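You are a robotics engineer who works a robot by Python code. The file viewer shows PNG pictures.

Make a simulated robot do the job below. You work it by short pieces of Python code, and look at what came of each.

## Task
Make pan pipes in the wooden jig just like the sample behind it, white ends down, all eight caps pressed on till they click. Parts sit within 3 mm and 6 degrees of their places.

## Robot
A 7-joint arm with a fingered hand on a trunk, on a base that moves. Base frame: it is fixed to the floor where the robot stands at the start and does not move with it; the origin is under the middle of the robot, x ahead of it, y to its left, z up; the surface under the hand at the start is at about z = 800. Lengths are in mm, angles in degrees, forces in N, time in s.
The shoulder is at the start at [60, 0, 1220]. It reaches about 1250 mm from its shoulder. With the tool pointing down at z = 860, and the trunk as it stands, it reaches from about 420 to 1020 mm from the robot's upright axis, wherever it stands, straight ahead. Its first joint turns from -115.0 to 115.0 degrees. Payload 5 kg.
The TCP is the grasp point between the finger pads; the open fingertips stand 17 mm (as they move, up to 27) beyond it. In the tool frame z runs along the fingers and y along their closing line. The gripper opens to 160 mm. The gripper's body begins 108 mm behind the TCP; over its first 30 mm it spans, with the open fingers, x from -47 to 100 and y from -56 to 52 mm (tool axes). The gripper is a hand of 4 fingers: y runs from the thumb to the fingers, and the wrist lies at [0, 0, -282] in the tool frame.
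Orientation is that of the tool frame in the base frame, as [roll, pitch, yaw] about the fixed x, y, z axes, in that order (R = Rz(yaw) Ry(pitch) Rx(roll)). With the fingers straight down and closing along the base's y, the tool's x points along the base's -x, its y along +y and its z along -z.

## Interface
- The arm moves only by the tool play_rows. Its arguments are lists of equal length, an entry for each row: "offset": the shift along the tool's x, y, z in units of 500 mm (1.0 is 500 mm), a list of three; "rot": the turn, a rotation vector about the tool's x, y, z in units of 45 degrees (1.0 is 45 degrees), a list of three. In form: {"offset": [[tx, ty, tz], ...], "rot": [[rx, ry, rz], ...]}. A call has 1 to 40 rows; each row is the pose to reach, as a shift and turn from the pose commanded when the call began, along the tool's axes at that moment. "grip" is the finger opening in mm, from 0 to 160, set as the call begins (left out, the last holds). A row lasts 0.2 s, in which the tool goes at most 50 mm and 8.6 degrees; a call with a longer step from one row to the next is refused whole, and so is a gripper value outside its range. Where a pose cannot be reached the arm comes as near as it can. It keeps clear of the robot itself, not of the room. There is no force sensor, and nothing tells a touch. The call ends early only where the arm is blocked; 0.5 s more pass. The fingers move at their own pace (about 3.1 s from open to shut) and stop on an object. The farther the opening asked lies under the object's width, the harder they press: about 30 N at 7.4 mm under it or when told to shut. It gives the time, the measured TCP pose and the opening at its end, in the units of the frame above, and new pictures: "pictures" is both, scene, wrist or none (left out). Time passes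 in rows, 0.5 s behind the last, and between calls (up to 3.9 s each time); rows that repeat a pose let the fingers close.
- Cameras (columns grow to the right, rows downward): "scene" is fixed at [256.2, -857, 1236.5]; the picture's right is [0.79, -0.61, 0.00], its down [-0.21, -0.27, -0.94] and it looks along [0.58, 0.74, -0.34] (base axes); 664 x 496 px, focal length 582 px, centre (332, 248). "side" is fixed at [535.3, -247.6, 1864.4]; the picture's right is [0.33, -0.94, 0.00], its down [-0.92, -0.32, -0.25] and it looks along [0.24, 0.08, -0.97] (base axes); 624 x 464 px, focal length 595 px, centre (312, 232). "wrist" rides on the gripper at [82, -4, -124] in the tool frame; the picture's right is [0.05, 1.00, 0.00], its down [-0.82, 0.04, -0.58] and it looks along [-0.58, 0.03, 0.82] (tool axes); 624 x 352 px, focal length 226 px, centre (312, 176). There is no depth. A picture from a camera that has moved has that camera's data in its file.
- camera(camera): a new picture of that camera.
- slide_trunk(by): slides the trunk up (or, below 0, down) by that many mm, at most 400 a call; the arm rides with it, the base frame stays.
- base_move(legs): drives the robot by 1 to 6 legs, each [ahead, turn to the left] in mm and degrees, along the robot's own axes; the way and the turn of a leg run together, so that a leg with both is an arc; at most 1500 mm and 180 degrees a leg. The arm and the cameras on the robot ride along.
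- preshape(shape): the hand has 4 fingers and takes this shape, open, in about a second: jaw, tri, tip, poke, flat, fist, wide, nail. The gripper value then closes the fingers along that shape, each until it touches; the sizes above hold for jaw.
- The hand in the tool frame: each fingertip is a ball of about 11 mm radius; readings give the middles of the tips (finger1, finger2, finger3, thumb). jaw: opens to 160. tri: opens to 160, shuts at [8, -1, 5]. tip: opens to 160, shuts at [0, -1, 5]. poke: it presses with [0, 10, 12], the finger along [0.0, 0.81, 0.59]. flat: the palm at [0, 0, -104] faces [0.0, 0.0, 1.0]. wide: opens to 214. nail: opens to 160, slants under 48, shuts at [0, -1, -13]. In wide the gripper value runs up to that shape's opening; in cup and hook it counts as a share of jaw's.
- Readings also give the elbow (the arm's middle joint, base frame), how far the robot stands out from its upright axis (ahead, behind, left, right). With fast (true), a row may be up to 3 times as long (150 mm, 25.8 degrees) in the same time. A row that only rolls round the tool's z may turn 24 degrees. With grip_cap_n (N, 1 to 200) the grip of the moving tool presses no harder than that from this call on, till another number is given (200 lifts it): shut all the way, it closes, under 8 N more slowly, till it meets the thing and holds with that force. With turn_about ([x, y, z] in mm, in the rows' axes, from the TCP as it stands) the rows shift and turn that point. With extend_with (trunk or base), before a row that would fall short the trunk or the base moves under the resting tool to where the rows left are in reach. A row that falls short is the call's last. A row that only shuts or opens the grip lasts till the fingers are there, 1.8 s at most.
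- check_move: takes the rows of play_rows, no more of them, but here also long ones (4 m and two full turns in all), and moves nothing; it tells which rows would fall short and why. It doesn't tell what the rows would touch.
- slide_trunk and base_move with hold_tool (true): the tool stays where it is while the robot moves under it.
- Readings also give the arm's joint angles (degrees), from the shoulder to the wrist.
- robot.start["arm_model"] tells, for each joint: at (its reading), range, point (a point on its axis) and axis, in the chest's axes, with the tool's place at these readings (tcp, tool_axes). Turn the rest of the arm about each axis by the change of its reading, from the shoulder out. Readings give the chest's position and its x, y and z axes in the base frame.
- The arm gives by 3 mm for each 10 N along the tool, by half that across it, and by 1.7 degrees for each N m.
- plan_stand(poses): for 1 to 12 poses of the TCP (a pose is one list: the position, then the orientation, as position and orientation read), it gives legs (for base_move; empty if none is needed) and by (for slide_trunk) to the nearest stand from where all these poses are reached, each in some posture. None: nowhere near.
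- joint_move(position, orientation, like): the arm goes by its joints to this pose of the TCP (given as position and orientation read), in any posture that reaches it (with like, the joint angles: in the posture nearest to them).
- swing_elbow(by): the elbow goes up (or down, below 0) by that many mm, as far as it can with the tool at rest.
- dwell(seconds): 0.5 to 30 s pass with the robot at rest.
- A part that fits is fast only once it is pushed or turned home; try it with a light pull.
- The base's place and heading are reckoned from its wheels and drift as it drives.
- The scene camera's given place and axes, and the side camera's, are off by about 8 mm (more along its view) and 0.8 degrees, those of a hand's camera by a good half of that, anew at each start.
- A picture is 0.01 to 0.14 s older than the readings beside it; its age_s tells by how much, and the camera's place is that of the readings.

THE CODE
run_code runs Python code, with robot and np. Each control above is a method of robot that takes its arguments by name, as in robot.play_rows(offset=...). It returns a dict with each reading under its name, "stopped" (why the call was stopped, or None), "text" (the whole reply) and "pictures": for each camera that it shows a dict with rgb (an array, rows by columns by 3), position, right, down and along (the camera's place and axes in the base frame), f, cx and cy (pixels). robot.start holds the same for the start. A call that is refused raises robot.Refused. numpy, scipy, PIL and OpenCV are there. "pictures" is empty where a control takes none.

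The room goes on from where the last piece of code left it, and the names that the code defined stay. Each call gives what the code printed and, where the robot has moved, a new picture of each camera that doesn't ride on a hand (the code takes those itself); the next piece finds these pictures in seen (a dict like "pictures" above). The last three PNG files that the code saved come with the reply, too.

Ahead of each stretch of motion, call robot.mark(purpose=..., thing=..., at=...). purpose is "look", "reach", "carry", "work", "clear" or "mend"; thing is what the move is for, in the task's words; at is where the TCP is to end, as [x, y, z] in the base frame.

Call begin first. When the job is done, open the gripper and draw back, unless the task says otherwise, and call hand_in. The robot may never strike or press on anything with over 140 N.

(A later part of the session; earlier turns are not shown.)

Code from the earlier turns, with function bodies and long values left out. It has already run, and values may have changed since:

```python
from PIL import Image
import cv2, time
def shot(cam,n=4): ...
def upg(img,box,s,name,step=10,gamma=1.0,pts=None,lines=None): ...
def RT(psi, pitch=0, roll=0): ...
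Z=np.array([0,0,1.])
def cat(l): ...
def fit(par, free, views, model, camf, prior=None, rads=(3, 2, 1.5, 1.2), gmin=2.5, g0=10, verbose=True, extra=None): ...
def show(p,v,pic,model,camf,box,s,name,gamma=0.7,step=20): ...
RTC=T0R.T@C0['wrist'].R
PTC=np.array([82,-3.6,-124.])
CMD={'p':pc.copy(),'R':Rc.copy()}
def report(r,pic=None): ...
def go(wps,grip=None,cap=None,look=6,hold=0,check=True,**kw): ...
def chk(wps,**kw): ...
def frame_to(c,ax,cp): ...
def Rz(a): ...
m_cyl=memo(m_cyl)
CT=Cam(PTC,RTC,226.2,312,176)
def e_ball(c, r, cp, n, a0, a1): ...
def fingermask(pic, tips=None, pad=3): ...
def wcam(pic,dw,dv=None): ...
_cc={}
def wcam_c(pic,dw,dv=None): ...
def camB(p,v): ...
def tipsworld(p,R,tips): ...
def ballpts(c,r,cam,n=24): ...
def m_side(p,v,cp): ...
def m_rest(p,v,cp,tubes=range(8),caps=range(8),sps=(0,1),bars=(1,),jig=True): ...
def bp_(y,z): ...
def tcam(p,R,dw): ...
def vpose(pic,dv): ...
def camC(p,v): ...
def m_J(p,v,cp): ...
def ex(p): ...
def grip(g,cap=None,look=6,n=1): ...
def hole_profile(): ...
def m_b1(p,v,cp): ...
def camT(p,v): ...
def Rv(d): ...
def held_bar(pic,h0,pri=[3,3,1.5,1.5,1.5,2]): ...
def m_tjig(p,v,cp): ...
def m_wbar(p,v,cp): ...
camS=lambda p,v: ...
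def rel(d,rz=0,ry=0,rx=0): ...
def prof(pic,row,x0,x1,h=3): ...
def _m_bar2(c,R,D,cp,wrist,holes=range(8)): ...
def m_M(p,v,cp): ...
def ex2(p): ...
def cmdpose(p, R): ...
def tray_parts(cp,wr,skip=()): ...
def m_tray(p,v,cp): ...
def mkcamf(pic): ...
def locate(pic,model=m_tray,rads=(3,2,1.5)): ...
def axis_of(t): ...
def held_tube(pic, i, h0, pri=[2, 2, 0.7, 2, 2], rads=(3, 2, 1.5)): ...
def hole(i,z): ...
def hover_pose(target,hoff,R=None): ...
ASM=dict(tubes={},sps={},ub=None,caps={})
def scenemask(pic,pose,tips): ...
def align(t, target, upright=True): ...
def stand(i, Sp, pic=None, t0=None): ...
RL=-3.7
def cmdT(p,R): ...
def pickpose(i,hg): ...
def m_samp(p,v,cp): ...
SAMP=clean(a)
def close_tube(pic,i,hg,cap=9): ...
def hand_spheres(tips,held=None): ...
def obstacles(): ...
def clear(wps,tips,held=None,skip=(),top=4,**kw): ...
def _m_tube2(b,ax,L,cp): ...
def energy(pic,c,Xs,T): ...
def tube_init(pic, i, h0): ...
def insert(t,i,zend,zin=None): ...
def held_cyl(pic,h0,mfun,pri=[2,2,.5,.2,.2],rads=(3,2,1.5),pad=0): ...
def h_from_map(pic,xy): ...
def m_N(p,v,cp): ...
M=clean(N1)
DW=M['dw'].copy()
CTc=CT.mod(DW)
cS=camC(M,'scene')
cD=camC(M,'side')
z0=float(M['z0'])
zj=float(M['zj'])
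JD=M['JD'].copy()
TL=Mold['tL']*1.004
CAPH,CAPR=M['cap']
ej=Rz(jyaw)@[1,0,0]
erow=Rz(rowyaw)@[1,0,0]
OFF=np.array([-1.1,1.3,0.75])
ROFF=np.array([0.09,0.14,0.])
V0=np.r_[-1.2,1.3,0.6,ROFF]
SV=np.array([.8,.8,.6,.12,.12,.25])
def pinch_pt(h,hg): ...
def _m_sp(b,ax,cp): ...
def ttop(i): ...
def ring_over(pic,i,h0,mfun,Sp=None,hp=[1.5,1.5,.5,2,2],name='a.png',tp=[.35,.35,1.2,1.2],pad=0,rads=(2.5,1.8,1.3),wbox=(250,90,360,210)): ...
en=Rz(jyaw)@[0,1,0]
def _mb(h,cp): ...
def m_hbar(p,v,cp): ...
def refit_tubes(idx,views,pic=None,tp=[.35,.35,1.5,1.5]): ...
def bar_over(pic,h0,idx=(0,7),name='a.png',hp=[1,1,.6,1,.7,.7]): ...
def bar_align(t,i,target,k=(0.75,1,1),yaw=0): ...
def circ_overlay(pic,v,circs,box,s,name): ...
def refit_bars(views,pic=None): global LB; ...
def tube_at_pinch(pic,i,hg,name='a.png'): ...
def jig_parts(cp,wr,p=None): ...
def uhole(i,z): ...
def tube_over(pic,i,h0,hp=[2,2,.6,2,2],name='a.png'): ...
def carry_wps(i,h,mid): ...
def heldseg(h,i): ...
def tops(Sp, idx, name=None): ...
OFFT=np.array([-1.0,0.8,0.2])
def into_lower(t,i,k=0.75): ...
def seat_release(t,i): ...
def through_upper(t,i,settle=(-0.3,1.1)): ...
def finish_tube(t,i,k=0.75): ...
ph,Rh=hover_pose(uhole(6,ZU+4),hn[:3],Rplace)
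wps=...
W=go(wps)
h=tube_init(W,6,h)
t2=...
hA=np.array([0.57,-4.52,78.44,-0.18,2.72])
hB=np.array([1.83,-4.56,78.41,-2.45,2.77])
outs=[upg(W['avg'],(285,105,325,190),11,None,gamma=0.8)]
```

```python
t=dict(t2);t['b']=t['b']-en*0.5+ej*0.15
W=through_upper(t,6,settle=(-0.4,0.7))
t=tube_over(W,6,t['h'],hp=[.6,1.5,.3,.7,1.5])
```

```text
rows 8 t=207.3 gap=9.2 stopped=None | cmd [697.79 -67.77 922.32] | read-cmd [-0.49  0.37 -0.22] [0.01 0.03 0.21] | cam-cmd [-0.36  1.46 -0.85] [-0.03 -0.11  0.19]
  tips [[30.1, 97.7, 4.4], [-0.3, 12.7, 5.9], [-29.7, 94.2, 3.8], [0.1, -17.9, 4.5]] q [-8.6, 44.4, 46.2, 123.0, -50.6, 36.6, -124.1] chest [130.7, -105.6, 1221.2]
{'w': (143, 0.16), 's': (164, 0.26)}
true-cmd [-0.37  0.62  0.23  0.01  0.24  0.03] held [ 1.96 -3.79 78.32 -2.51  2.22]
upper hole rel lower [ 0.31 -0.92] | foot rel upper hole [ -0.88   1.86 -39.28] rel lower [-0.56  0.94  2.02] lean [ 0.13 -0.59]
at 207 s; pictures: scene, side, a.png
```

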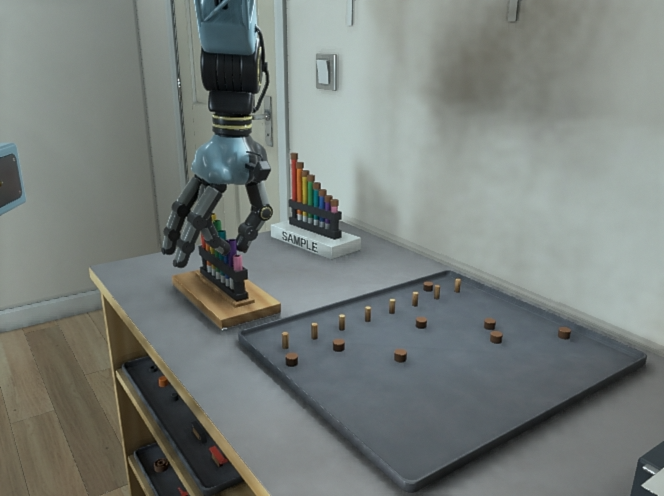

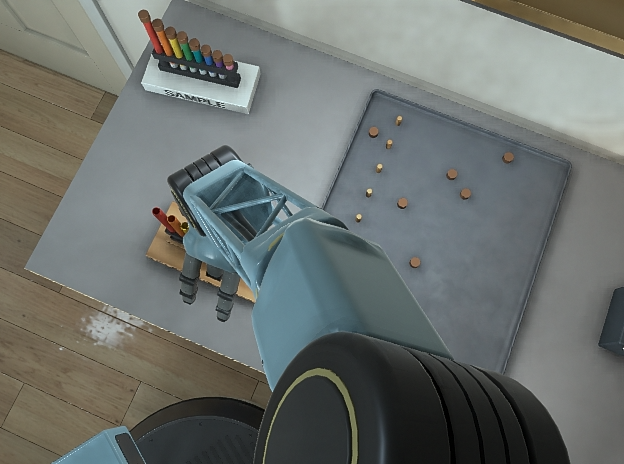

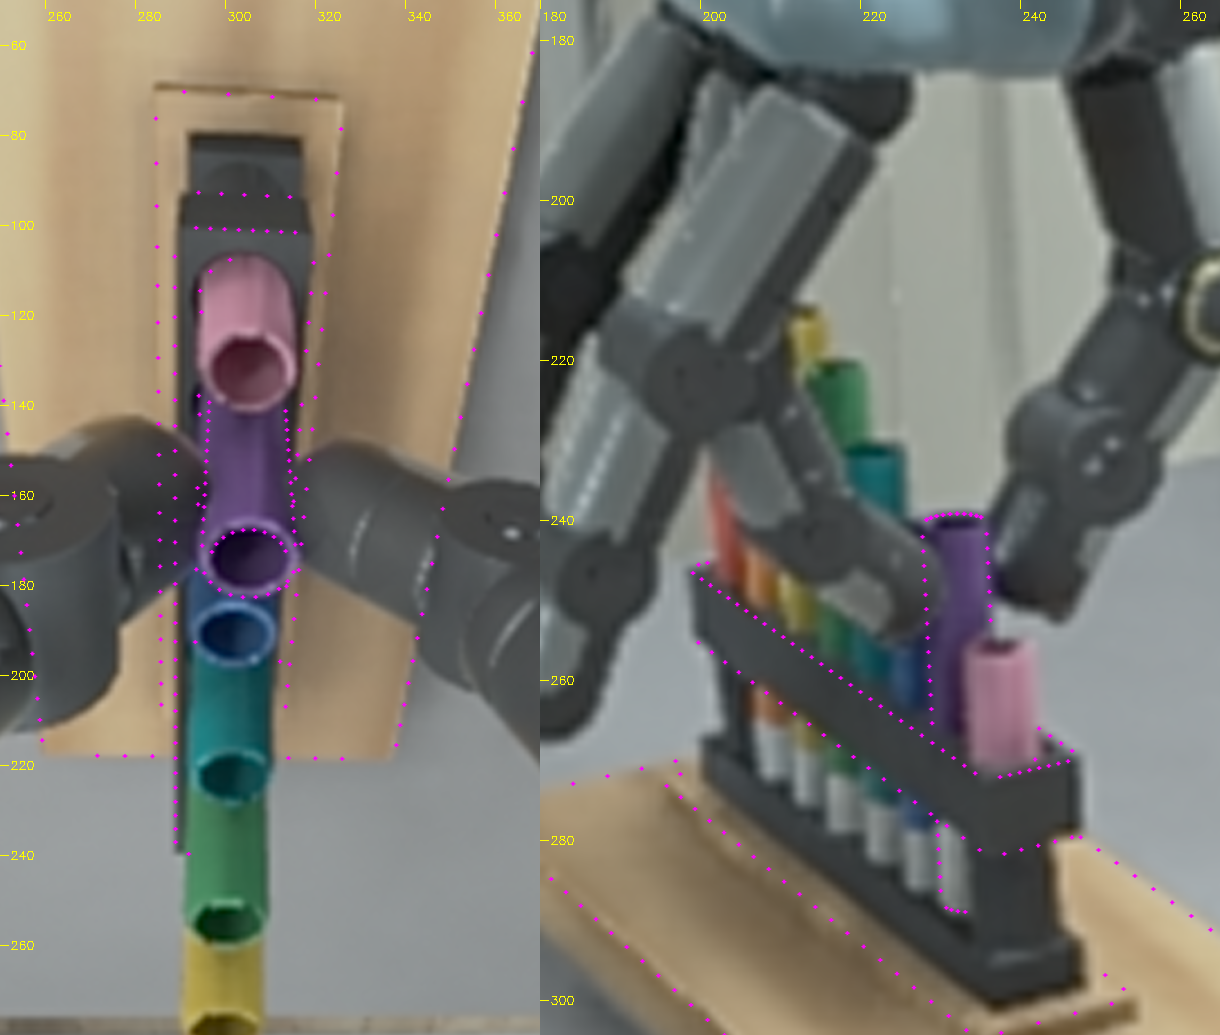

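```python
ok,W,t=finish_tube(t,6,k=0.5);print(ok)
```

```text
rows 4 t=208.6 gap=9.2 stopped=None | cmd [698.28 -67.53 904.8 ] | read-cmd [-0.78  0.63  2.6 ] [ 0.   -0.07  0.21] | cam-cmd [-0.48  0.6   0.87] [ 0.11 -0.18  0.23]
  tips [[30.1, 97.7, 4.4], [-0.3, 12.7, 5.9], [-29.7, 94.2, 3.8], [0.1, -17.9, 4.5]] q [-9.9, 45.6, 44.5, 122.9, -52.3, 35.2, -122.8] chest [130.5, -105.6, 1221.2]
{'w': (131, 0.15), 's': (148, 0.24)}
true-cmd [-0.8   0.4   1.84  0.08  0.26  0.18] held [ 2.07 -3.54 77.67 -2.33  2.02]
upper hole rel lower [ 0.02 -1.02] | foot rel upper hole [ -0.6    2.16 -54.53] rel lower [ -0.59   1.13 -13.22] lean [-0.12 -0.81]
False
at 209 s; pictures: scene, side, a.png
```

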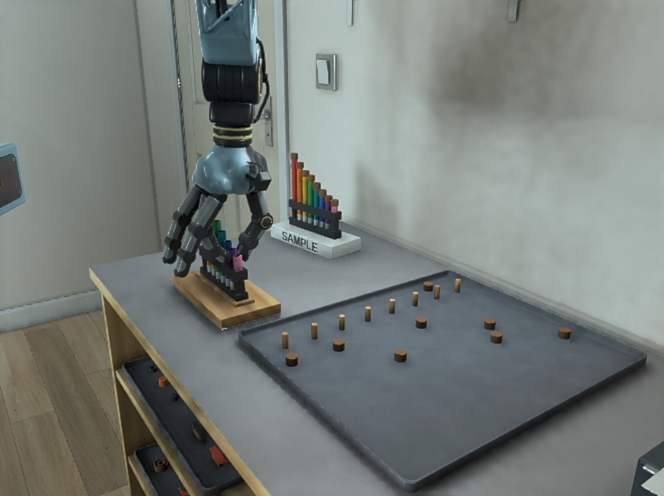

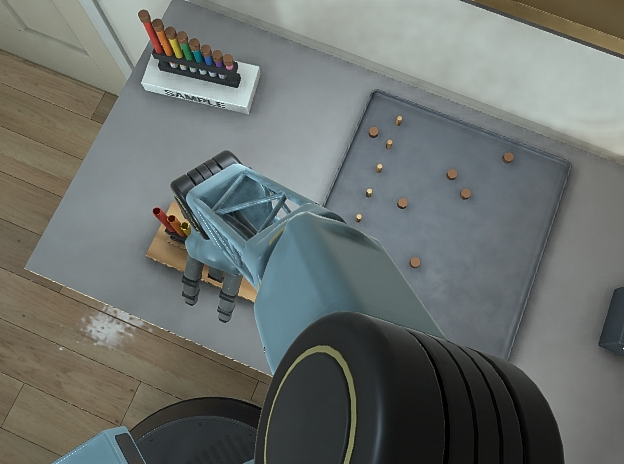

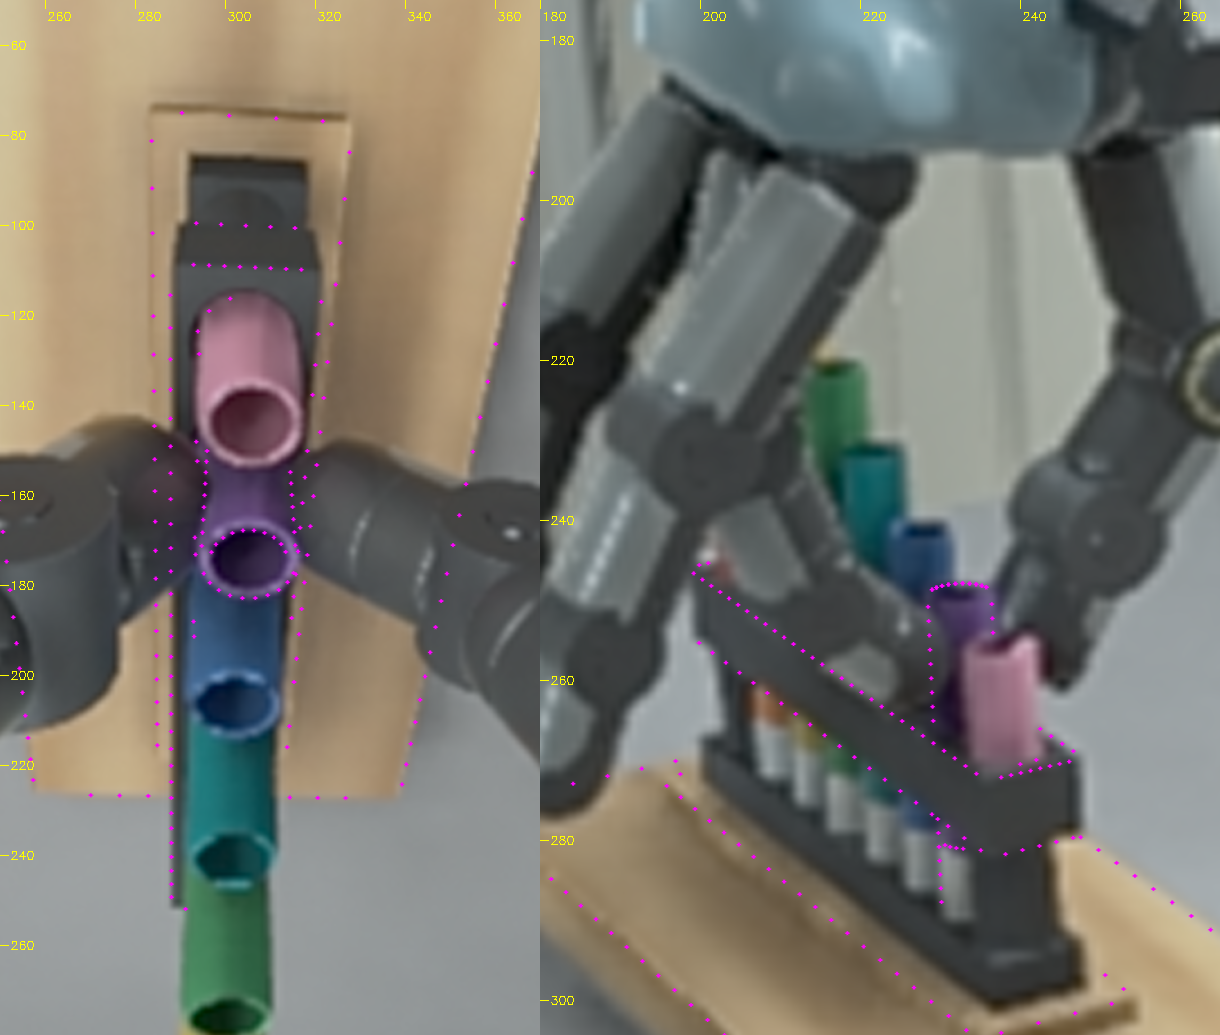

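```python
robot.mark(purpose='clear',thing='purple tube',at=CMD['p'].tolist())
W=grip(38,cap=200);ASM['tubes'][6]=np.r_[hole(6,0)[:2],0,0];Sp=shot('scene',8)[0];tops(Sp,sorted(ASM['tubes']))
upg(W['avg'],(250,60,370,280),4.5,'a.png');
print(SAMP)
print(V0,SV,OFF,OFFT,ROFF)
```

```text
t=210.4 gap=37.6 stopped=None | cmd [698.28 -67.53 904.8 ] | read-cmd [-0.38  0.83  2.2 ] [ 0.1  -0.08  0.11] | cam-cmd [-0.06  0.71  0.58] [ 0.11 -0.17  0.21]
  tips [[30.5, 124.2, -14.8], [-0.1, 29.1, 6.1], [-29.6, 125.2, -14.7], [0.5, -32.2, 4.2]] q [-9.9, 45.6, 44.4, 122.9, -52.3, 35.2, -122.8] chest [130.6, -105.6, 1221.1]
top (across, up) rel expected {'red': [-0.9, 1.6], 'orange': [0.6, 1.3], 'yellow': [0.1, 1.0], 'green': [-0.5, -0.0], 'teal': [0.1, 0.6], 'blue': [0.0, -0.0], 'purple': [-0.8, 0.7], 'pink': [1.2, 0.1]}
{'s': array([1016.46,  122.12,   93.33]), 'zb': array(834.88), 'zu': array(876.38), 'zband': array(863.89), 'top': array([999.71, 981.74, 966.13, 959.24, 945.04, 933.33, 923.71, 918.6 ])}
[-1.2   1.3   0.6   0.09  0.14  0.  ] [0.8  0.8  0.6  0.12 0.12 0.25] [-1.1   1.3   0.75] [-1.   0.8  0.2] [0.09 0.14 0.  ]
at 210 s; pictures: scene, side, a.png
```

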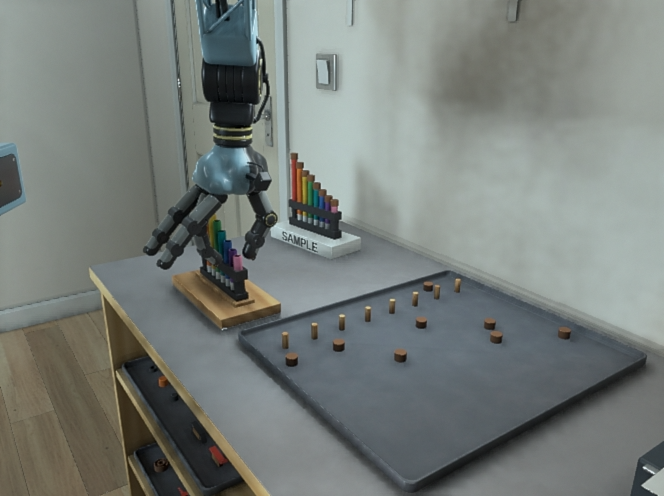

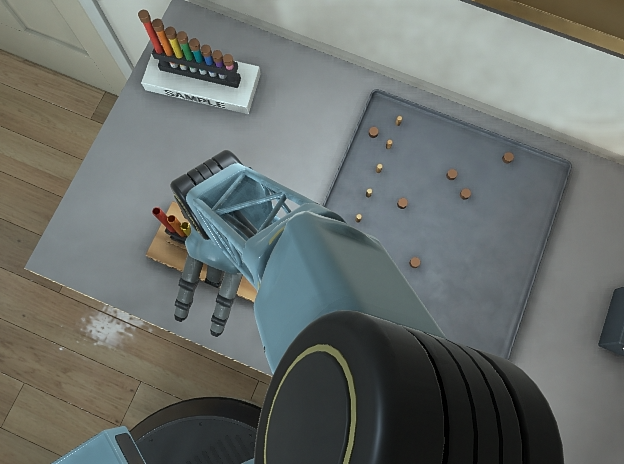

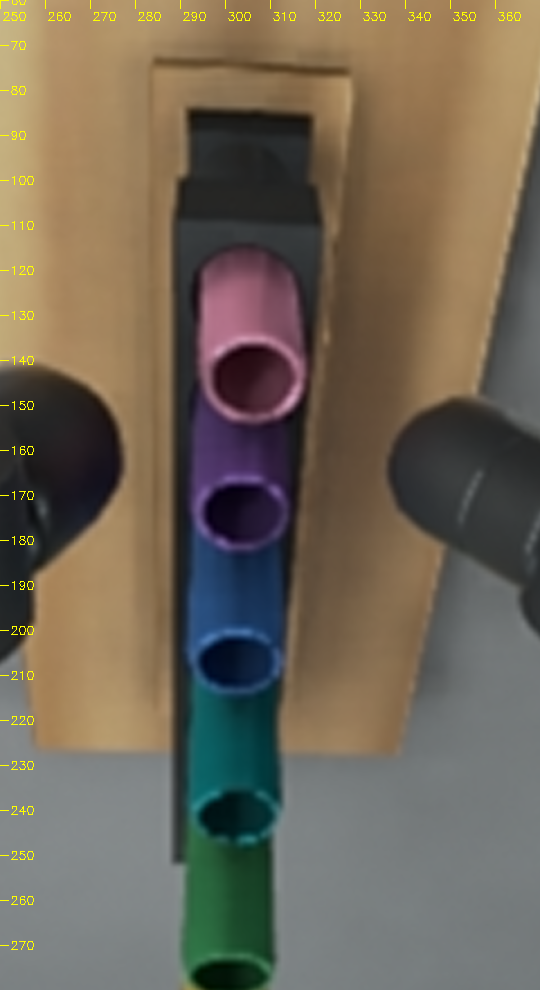

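```python
tips=W['r']['fingertips']
c0=np.r_[M['cxy'][0],z0]
Rc=RT(72)
pA,RA=cmdT(c0+Z*100,Rc)
wps=[(CMD['p']-ej*22+Z*42,CMD['R'],28,22),(np.array([680,-190,945.]),RT(78,roll=RL/2),None,50),(pA,RA)]
clear(wps,tips,top=6);chk(wps+[(pA-Z*95,RA)])
print(M.keys(), z0, CAPH, CAPR)
```

```text
rows 9 [('jig purple', (10.8, 'thumb', 0.0)), ('jig pink', (14.1, 'thumb', 1.0)), ('ub', (16.1, 'thumb', 0.0)), ('jig blue', (16.8, 'thumb', 0.0)), ('jig teal', (29.8, 'thumb', 0.0)), ('jig green', (45.7, 'thumb', 0.0))]
11 every row is in reach
fingertips at the last pose, as now bent (base frame): [[539.0, -265.0, 828.0], [639.0, -266.0, 806.0], [557.0, -208.0, 828.0], [697.0, -285.0, 809.0]]
dict_keys(['dscene', 'dside', 'dw', 'z0', 'txy', 'tL', 'rt', 'band', 'cxy', 'cap', 'sxy', 'sp', 'bar', 'jig', 'zj', 'JD', 'dw0', 'vw1', 'vw2', 'vw3', 'vw4', 'vw5', 'b1', 'vw6', 'BD2', 'lb', 'vw8', 'vw11', 'vw12', 'vw13', 'vw14', 'vw15', 'vw21', 'vw26', 'vw18', 'vw20', 'vw25']) 806.6050144658738 11.87796952716134 8.716512641753438
at 210 s; pictures: scene, side
```

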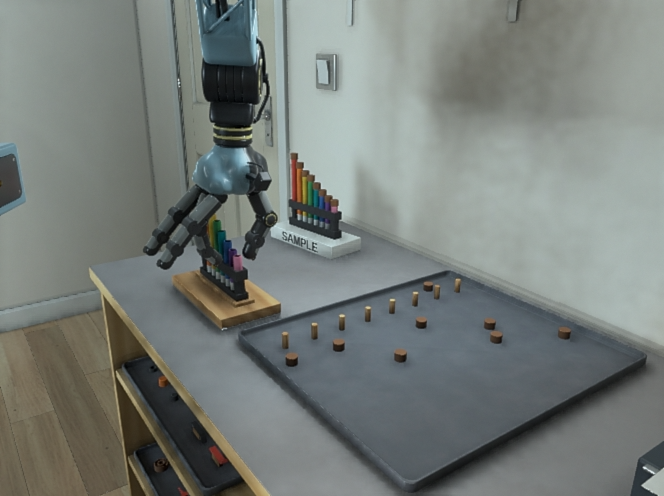

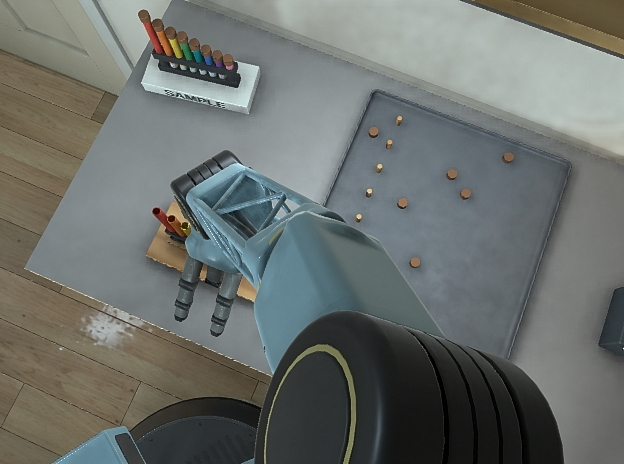

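```python
robot.mark(purpose='reach',thing='cap',at=(c0+Z*5).tolist())
go(wps,look=0)
r=robot.preshape(shape='nail');report(r)
W=go([(pA-Z*45,RA,5)],grip=29,hold=2)
Sp,_=shot('scene',10);W['S']=Sp
q=cS.proj(CMD['p'])
upg(Sp['avg'],(q[0]-80,q[1]-90,q[0]+70,q[1]+50),7,'a.png',gamma=0.7)
upg(W['avg'],(200,60,420,260),5,'b.png',gamma=0.7);
```

```text
rows 9 t=212.7 gap=37.6 stopped=None | cmd [ 667.42 -275.87  906.41] | read-cmd [-0.82 -0.83  1.09] [ 0.22  0.2  -0.1 ]
  tips [[30.2, 125.6, -15.1], [0.2, 29.8, 7.5], [-29.6, 125.2, -14.7], [0.5, -32.2, 4.2]] q [8.3, 41.1, 38.6, 126.9, -54.4, 30.3, -128.4] chest [130.4, -105.5, 1221.2]
t=213.6 gap=160.0 stopped=None | cmd [ 667.42 -275.87  906.41] | read-cmd [-0.62 -0.83  1.19] [ 0.12  0.23 -0.2 ]
  tips [[30.2, 125.6, -15.1], [1.4, 90.3, 6.5], [-29.6, 125.2, -14.7], [0.3, -87.8, 6.4]] q [8.2, 41.1, 38.6, 126.9, -54.5, 30.4, -128.3] chest [130.5, -105.7, 1221.1]
rows 12 t=216.5 gap=31.2 stopped=None | cmd [ 667.42 -275.87  861.41] | read-cmd [-0.22  1.67  0.79] [ 0.12  0.23 -0.2 ] | cam-cmd [ 0.02  1.91 -0.73] [-0.08  0.14 -0.01]
  tips [[30.2, 125.6, -15.1], [0.3, 24.7, -11.9], [-29.6, 125.2, -14.7], [0.4, -31.1, -13.3]] q [3.6, 44.9, 32.9, 126.2, -60.2, 26.3, -123.0] chest [130.4, -105.7, 1221.1]
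at 216 s; pictures: scene, side, a.png, b.png
```

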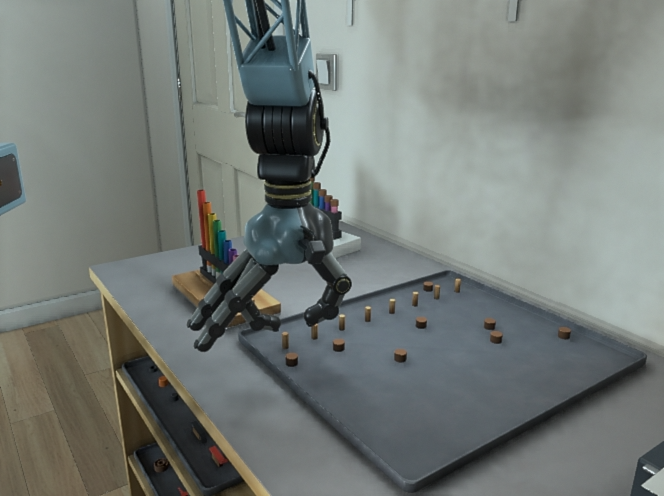

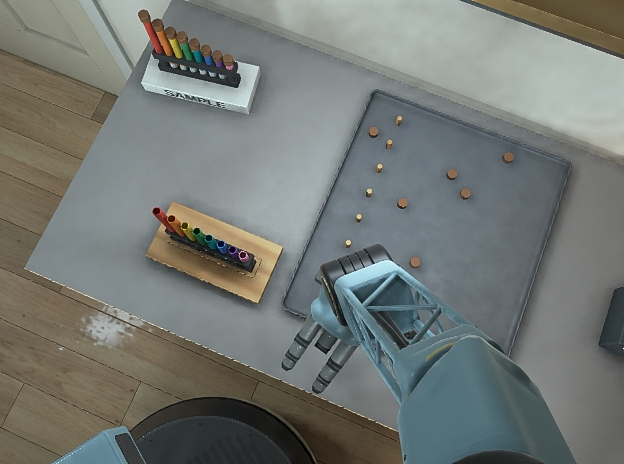

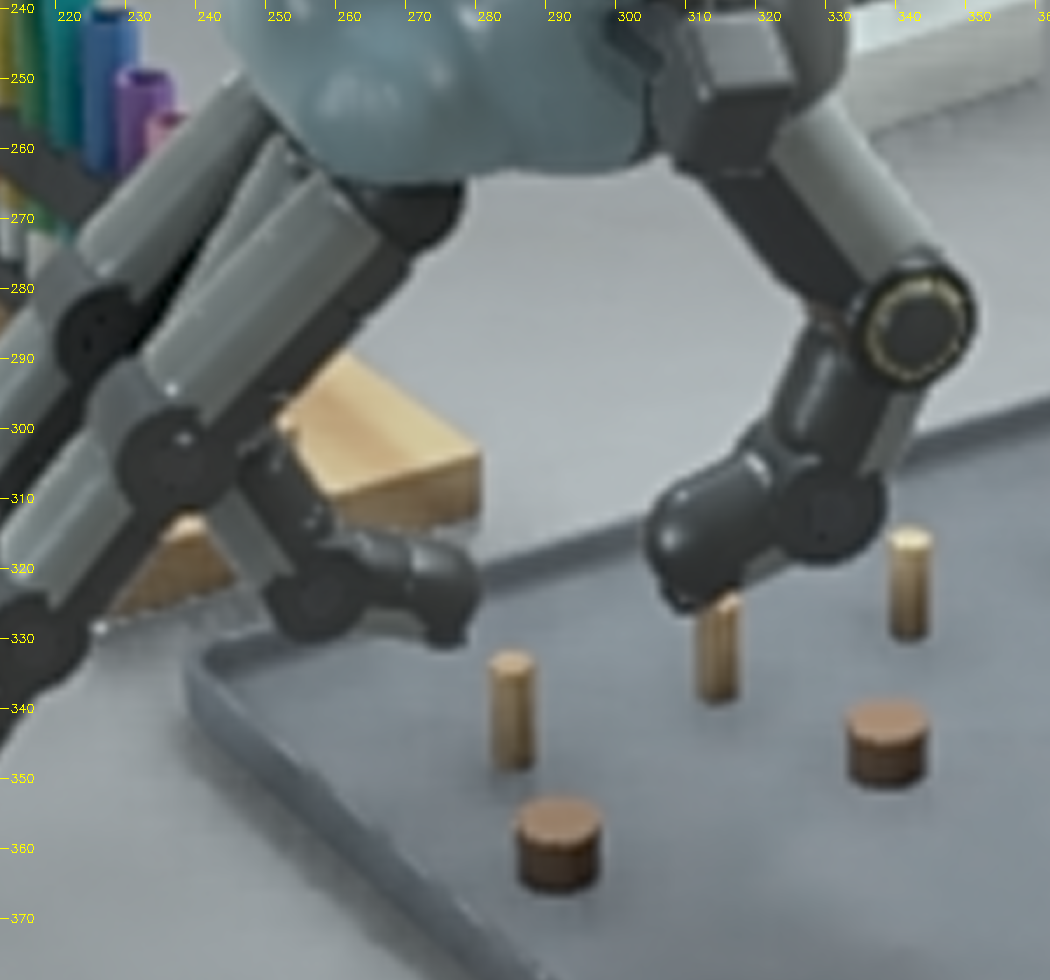

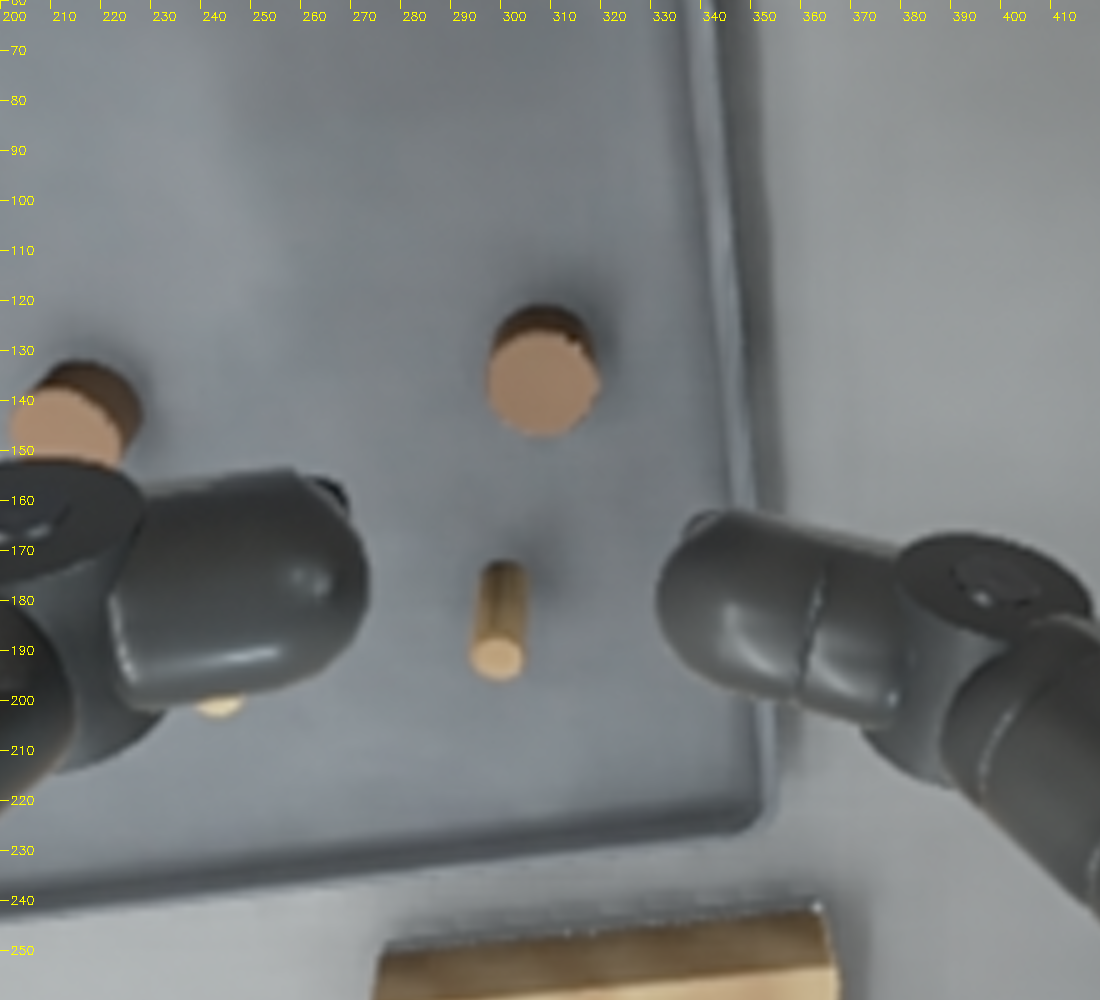

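```python
def m_tray2(p,v,cp):
    l,s=tray_parts(cp,v[0]=='w')
    for i in range(8):
        a=m_cyl([*M['txy'][i],z0],Z,24,4.5,cp);l=l+a[0];s=s+a[1]
    return (*cat(l),s)
def nailmask(pic,pad=3):
    m=np.zeros((352,624),np.uint8)
    for i,t in enumerate(pic['r']['fingertips']):
        t=np.array(t,float)
        if i==3: ch=[(t+[0,-1.5,0],14),(t+[0,-32,-8],17),(np.array([0,min(t[1]-45,-70),-55]),19),(np.array([0,-45,-105]),19)]
        elif i==1: ch=[(t,11.5),(t+[0,28,2],13.5),(np.array([0,max(t[1]+48,65),-45]),17),(np.array([0,42,-105]),17)]
        else: ch=[(t,12),(np.array([t[0],42,-105]),17)]
        for (a,ra),(b,rb) in zip(ch[:-1],ch[1:]):
            for s in np.linspace(0,1,12):
                c=a+s*(b-a);q=CT.proj(e_ball(c,ra+s*(rb-ra),PTC,16,0,337.5)[0])
                if ((c-PTC)@RTC[:,2])>30: cv2.fillPoly(m,[np.clip(q,-3000,3000).astype(np.int32)],1)
    return cv2.dilate(m,np.ones((2*pad+1,2*pad+1),np.uint8))>0
def locate2(pic,rads=(3,2,1.5)):
    pic['mask']=nailmask(pic,2);_cc.clear()
    a=fit({'v':V0},['v'],{'w':pic},m_tray2,mkcamf(pic),{'v':(V0,SV)},rads=rads);pic['v']=a['v'];pic['pose']=vpose(pic,a['v'])
    print('true-cmd',a['v'],a['_sd']['v']);return a
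a=locate2(W);P_,R_=W['pose']
# rectified view of the pinch plane (tool x=0) from the scene camera
def rectify(Sp,pose,name=None,yr=(-75,75),zr=(-45,25),s=8,x=0,gamma=0.6):
    P_,R_=pose;ys=np.arange(yr[1],yr[0],-1/s);zs=np.arange(zr[0],zr[1],1/s);Y,Zz=np.meshgrid(ys,zs)
    q=cS.proj((P_+np.stack([Y*0+x,Y,Zz],-1).reshape(-1,3)@R_.T)).reshape(*Y.shape,2).astype(np.float32)-0.5
    o=cv2.remap(Sp['avg'].astype(np.float32),q[...,0],q[...,1],cv2.INTER_CUBIC);o=(255*(np.clip(o,0,255)/255)**gamma).astype(np.uint8).copy()
    for y in range(int(np.ceil(yr[0]/10))*10,yr[1],10):
        X=int((yr[1]-y)*s);cv2.line(o,(X,0),(X,10),(255,255,0),1);cv2.putText(o,str(y),(X+2,22),0,.4,(255,255,0),1)
    for z in range(int(np.ceil(zr[0]/5))*5,zr[1],5):
        Yy=int((z-zr[0])*s);cv2.putText(o,str(z),(4,Yy+4),0,.4,(255,255,0),1)
        for X in range(30,o.shape[1],16): o[Yy,X:X+2]=(255,255,0)
    if name: Image.fromarray(o).save(name)
    return o
rectify(W['S'],W['pose'],'a.png')
show(a,'w',W,m_tray2,mkcamf(W),(100,0,520,352),2.6,'b.png')
print(h_from_map(W,M['cxy'][0]))
```

```text
{'w': (179, 0.21)}
true-cmd [-0.86  0.8   1.27  0.05  0.14 -0.05] [0.07 0.13 0.17 0.07 0.03 0.02]
[ 0.01  0.15 56.07  0.04 -0.01]
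at 216 s; pictures: a.png, b.png
```

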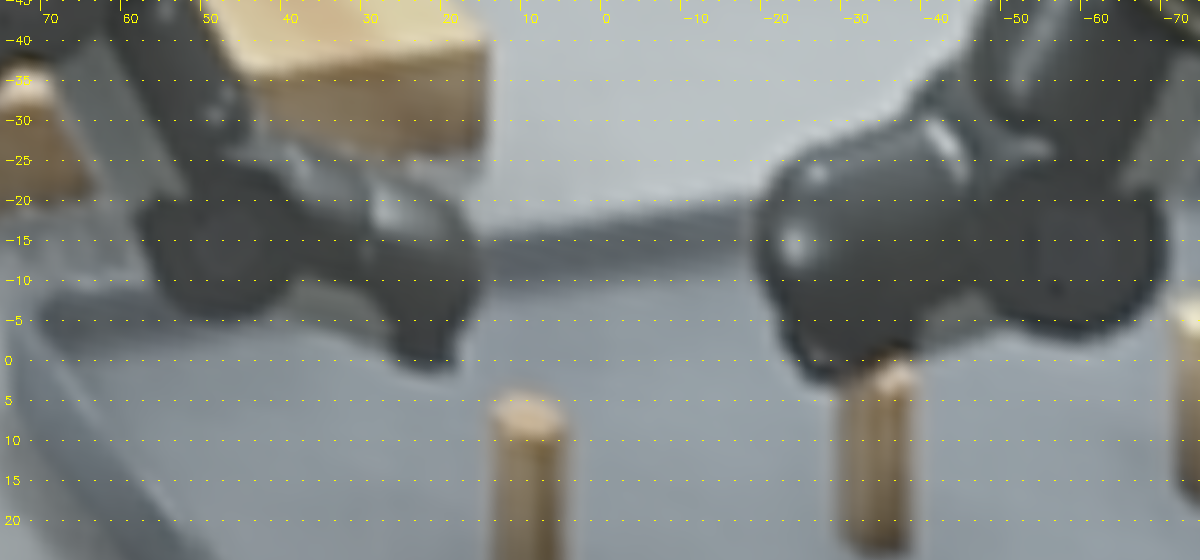

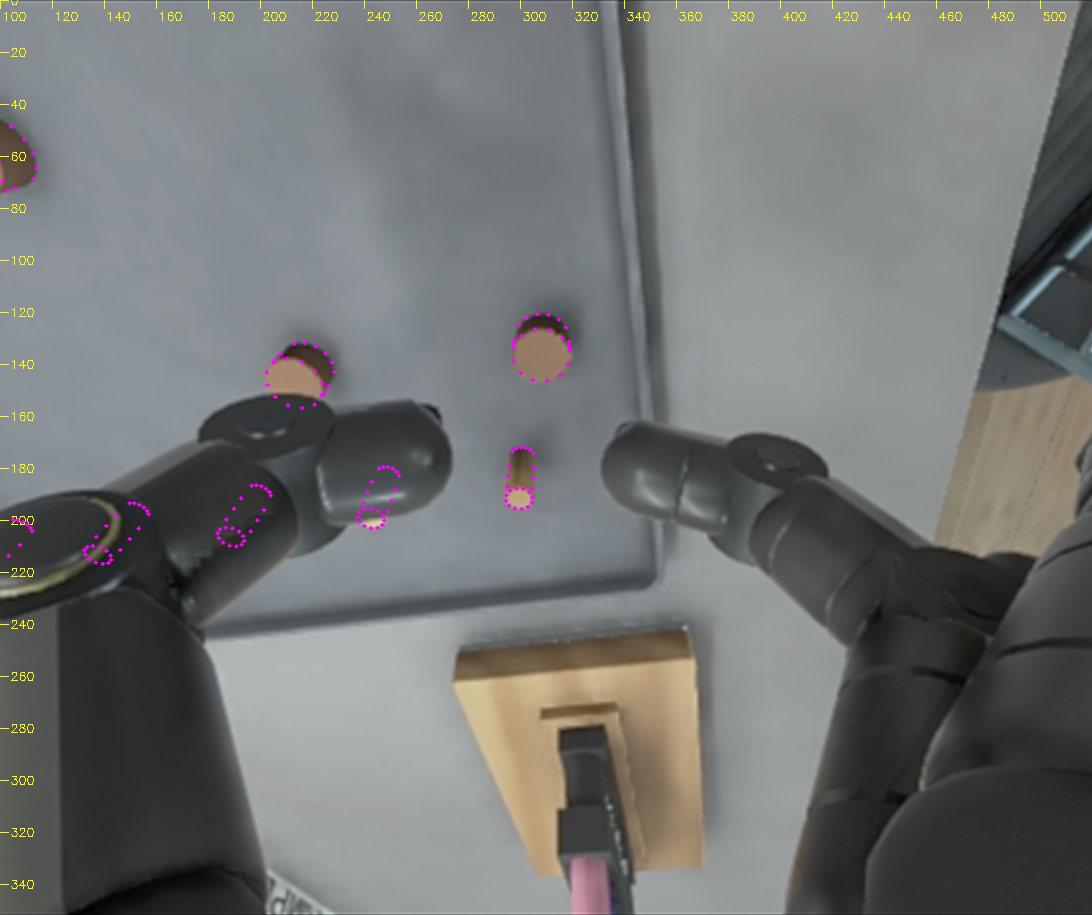

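```python
Dp,_=shot('side',8);Sp=W['S']
cw=tcam(*W['pose'],DW)
def ortho(pic,c,z,xr,yr,s,gamma=0.7):
    xs=np.arange(xr[1],xr[0],-1/s);ys=np.arange(yr[1],yr[0],-1/s);Y,X=np.meshgrid(ys,xs)
    q=c.proj(np.stack([X,Y,X*0+z],-1).reshape(-1,3)).reshape(*X.shape,2).astype(np.float32)-.5
    o=cv2.remap(pic['avg'].astype(np.float32),q[...,0],q[...,1],cv2.INTER_CUBIC);o=(255*(np.clip(o,0,255)/255)**gamma).astype(np.uint8).copy()
    st=10 if s>3 else 50
    for y in range(int(np.ceil(yr[0]/st))*st,yr[1],st):
        Xp=int((yr[1]-y)*s);cv2.line(o,(Xp,0),(Xp,8),(255,255,0),1)
        if y%(2*st)==0 or s<=3: cv2.putText(o,str(y),(Xp+2,20),0,.4,(255,255,0),1)
    for x in range(int(np.ceil(xr[0]/st))*st,xr[1],st):
        Yp=int((xr[1]-x)*s);cv2.putText(o,str(x),(4,Yp+4),0,.4,(255,255,0),1)
        for Xp in range(36,o.shape[1],20): o[Yp-1,Xp:Xp+2]=(255,255,0)
    return o
o1=ortho(W,cw,z0,(600,700),(-360,-150),5);o2=ortho(Sp,cS,z0,(600,700),(-360,-150),5)
Image.fromarray(np.vstack([o1,o2])).save('a.png')
upg(Sp['avg'],(225,310,345,420),9,'b.png',gamma=0.7);
print(cw.pos,cS.pos,cD.pos)
```

```text
[ 642.79 -349.76  983.35] [ 250.91 -868.23 1240.23] [ 544.22 -252.   1859.17]
at 216 s; pictures: a.png, b.png
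```

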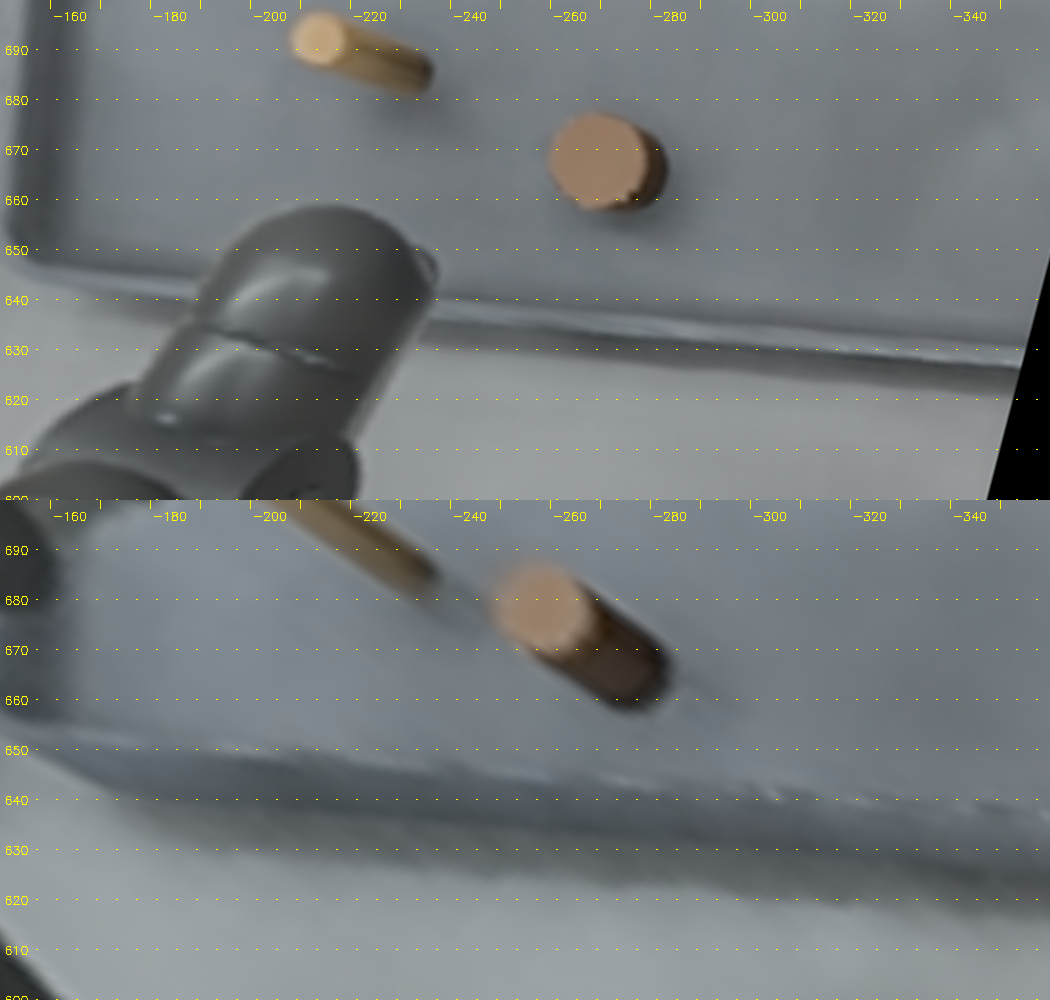

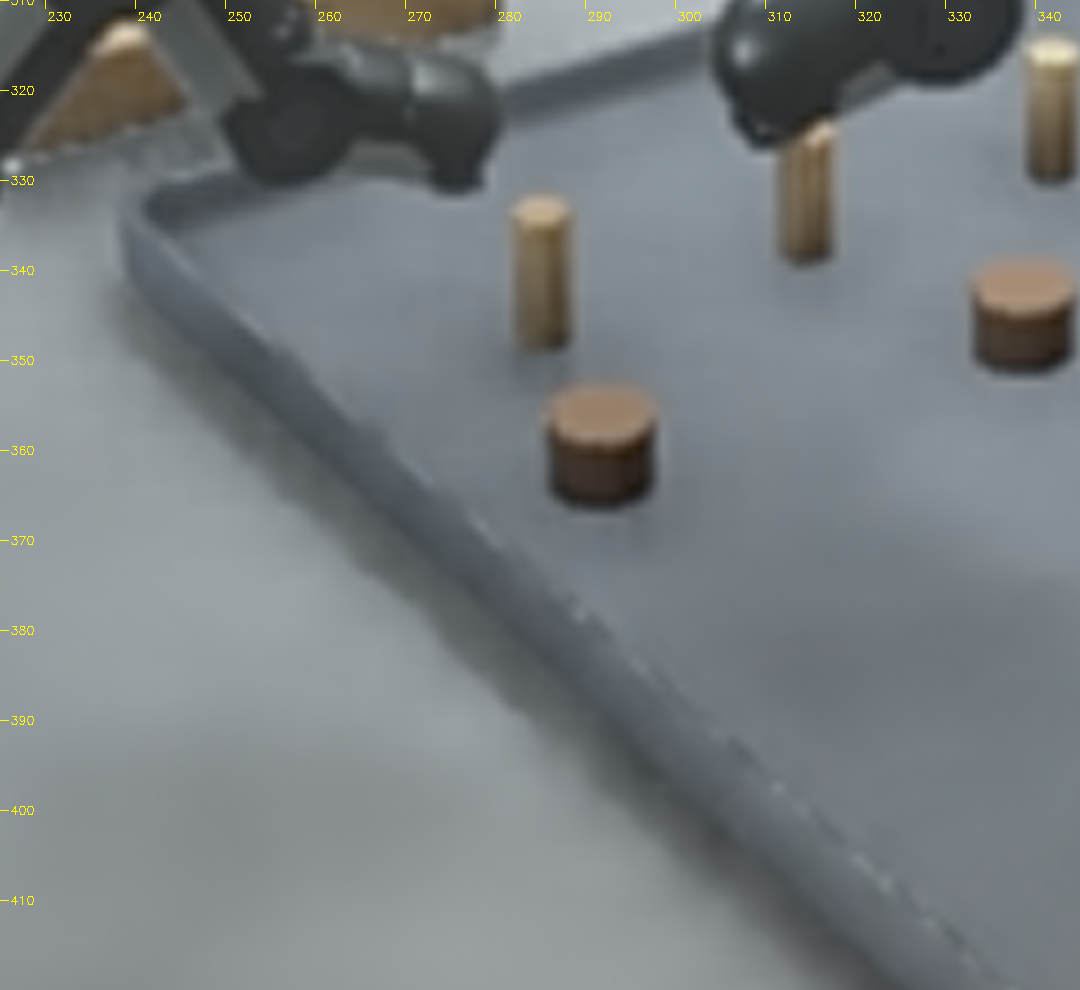

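```python
def hand_spheres_nail(tips,held=None):
    out=[];f=np.array(tips[1],float);th=np.array(tips[3],float)
    chs=[(3,[(th,12.5),(th+[0,-24,-6],13),(np.array([0,th[1]-38,-58]),17),(np.array([0,-40,-105]),19)]),
         (1,[(f,10),(f+[0,25,-8],11.5),(np.array([0,f[1]+48,-55]),14),(np.array([0,38,-105]),15)]),
         (3,[(th+[0,3,9],4),(th+[0,-6,7],5)]),(1,[(f+[0,-3,8],4),(f+[0,4,6],5)])]
    for i,x in((0,30),(2,-30)):
        for y,z in[(126,-15),(112,-8)]: chs.append((i,[(np.array([x,y,z]),11.5),(np.array([x,40,-105]),15)]))
    for i,ch in chs:
        for (a,ra),(b,rb) in zip(ch[:-1],ch[1:]):
            for s in np.linspace(0,1,8): out.append([*(a+s*(b-a)),ra+s*(rb-ra),i])
    for x in(-25,0,25):
        for y in(-30,0,30): out.append([x,y,-128,25,4])
    out+=[[82,-4,-128,20,5],[55,-4,-130,12,5]]
    if held is not None:
        a,b,r=held
        for s in np.linspace(0,1,4): out.append([*(np.array(a)+s*(np.array(b)-np.array(a))),r,6])
    return np.array(out)
hand_spheres_tip=hand_spheres;hand_spheres=hand_spheres_nail
obstacles0=obstacles
TC=np.array([643.8,-161.5]);ex=erow[:2];ey=np.array([-erow[1],erow[0]])
def obstacles():
    o=obstacles0()
    o['rim near']=(np.r_[TC,z0+6],np.r_[TC-ey*400,z0+6],2.5);o['rim left']=(np.r_[TC,z0+6],np.r_[TC+ex*440,z0+6],2.5)
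    c=np.r_[M['jig'][:2],zj-3]-ej*(JD[0]/2-3);o['jig end']=(c-en*JD[1]/2,c+en*JD[1]/2,3)
    return o
print(JD,obstacles()['jig end'])
for nm in['rim near','rim left']:
    a,b,_=obstacles()[nm];print(nm,cD.proj(np.array([a,b])))
upg(Dp['avg'],(260,60,600,420),3,'a.png',lines=[cD.proj(np.array(obstacles()[n][:2])) for n in['rim near','rim left','jig end']],step=50)
CPIN=np.array([0.3,-1.6,0.3])   # where the middle of a cap's underside is to lie in the tool frame
def cappose(k,yaw,up=0):
    R=RT(yaw);return cmdpose(np.r_[M['cxy'][k],z0+up]-R@CPIN,R)
tips=W['r']['fingertips']
for yaw in(10,17,25):
    pc,Rc=cappose(0,yaw,1.5);wps=[(pc+Z*26,Rc,None,12),(pc,Rc,10)];clear(wps,tips,top=6)
```

```text
[219.16 109.22   6.86 157.6   23.97 169.8   35.97] (array([ 747.63, -128.99,  820.94]), array([ 638.8 , -119.79,  820.94]), 3)
rim near [[280.51 307.99]
 [497.16 398.91]]
rim left [[280.51 307.99]
 [371.29  96.45]]
rows 13 [('rim left', (-6.8, 'f3', 13.0)), ('jig end', (6.9, 'f3', 13.0)), ('cap0', (9.0, 'f2', 13.0)), ('rim near', (10.4, 'f2', 13.0)), ('peg teal', (11.0, 'f2', 13.0)), ('ub', (44.2, 'f3', 10.0))]
rows 12 [('rim left', (-7.5, 'f3', 12.0)), ('rim near', (5.1, 'f3', 12.0)), ('jig end', (8.3, 'f3', 12.0)), ('cap0', (9.0, 'f2', 12.0)), ('peg teal', (15.8, 'f2', 12.0)), ('cap1', (51.3, 'thumb', 12.0))]
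rows 11 [('rim left', (-9.7, 'f3', 11.0)), ('rim near', (-9.3, 'f3', 11.0)), ('cap0', (9.0, 'f2', 11.0)), ('jig end', (12.2, 'f3', 11.0)), ('peg teal', (20.7, 'f2', 11.0)), ('cap1', (46.4, 'thumb', 11.0))]
at 216 s; pictures: a.png
```

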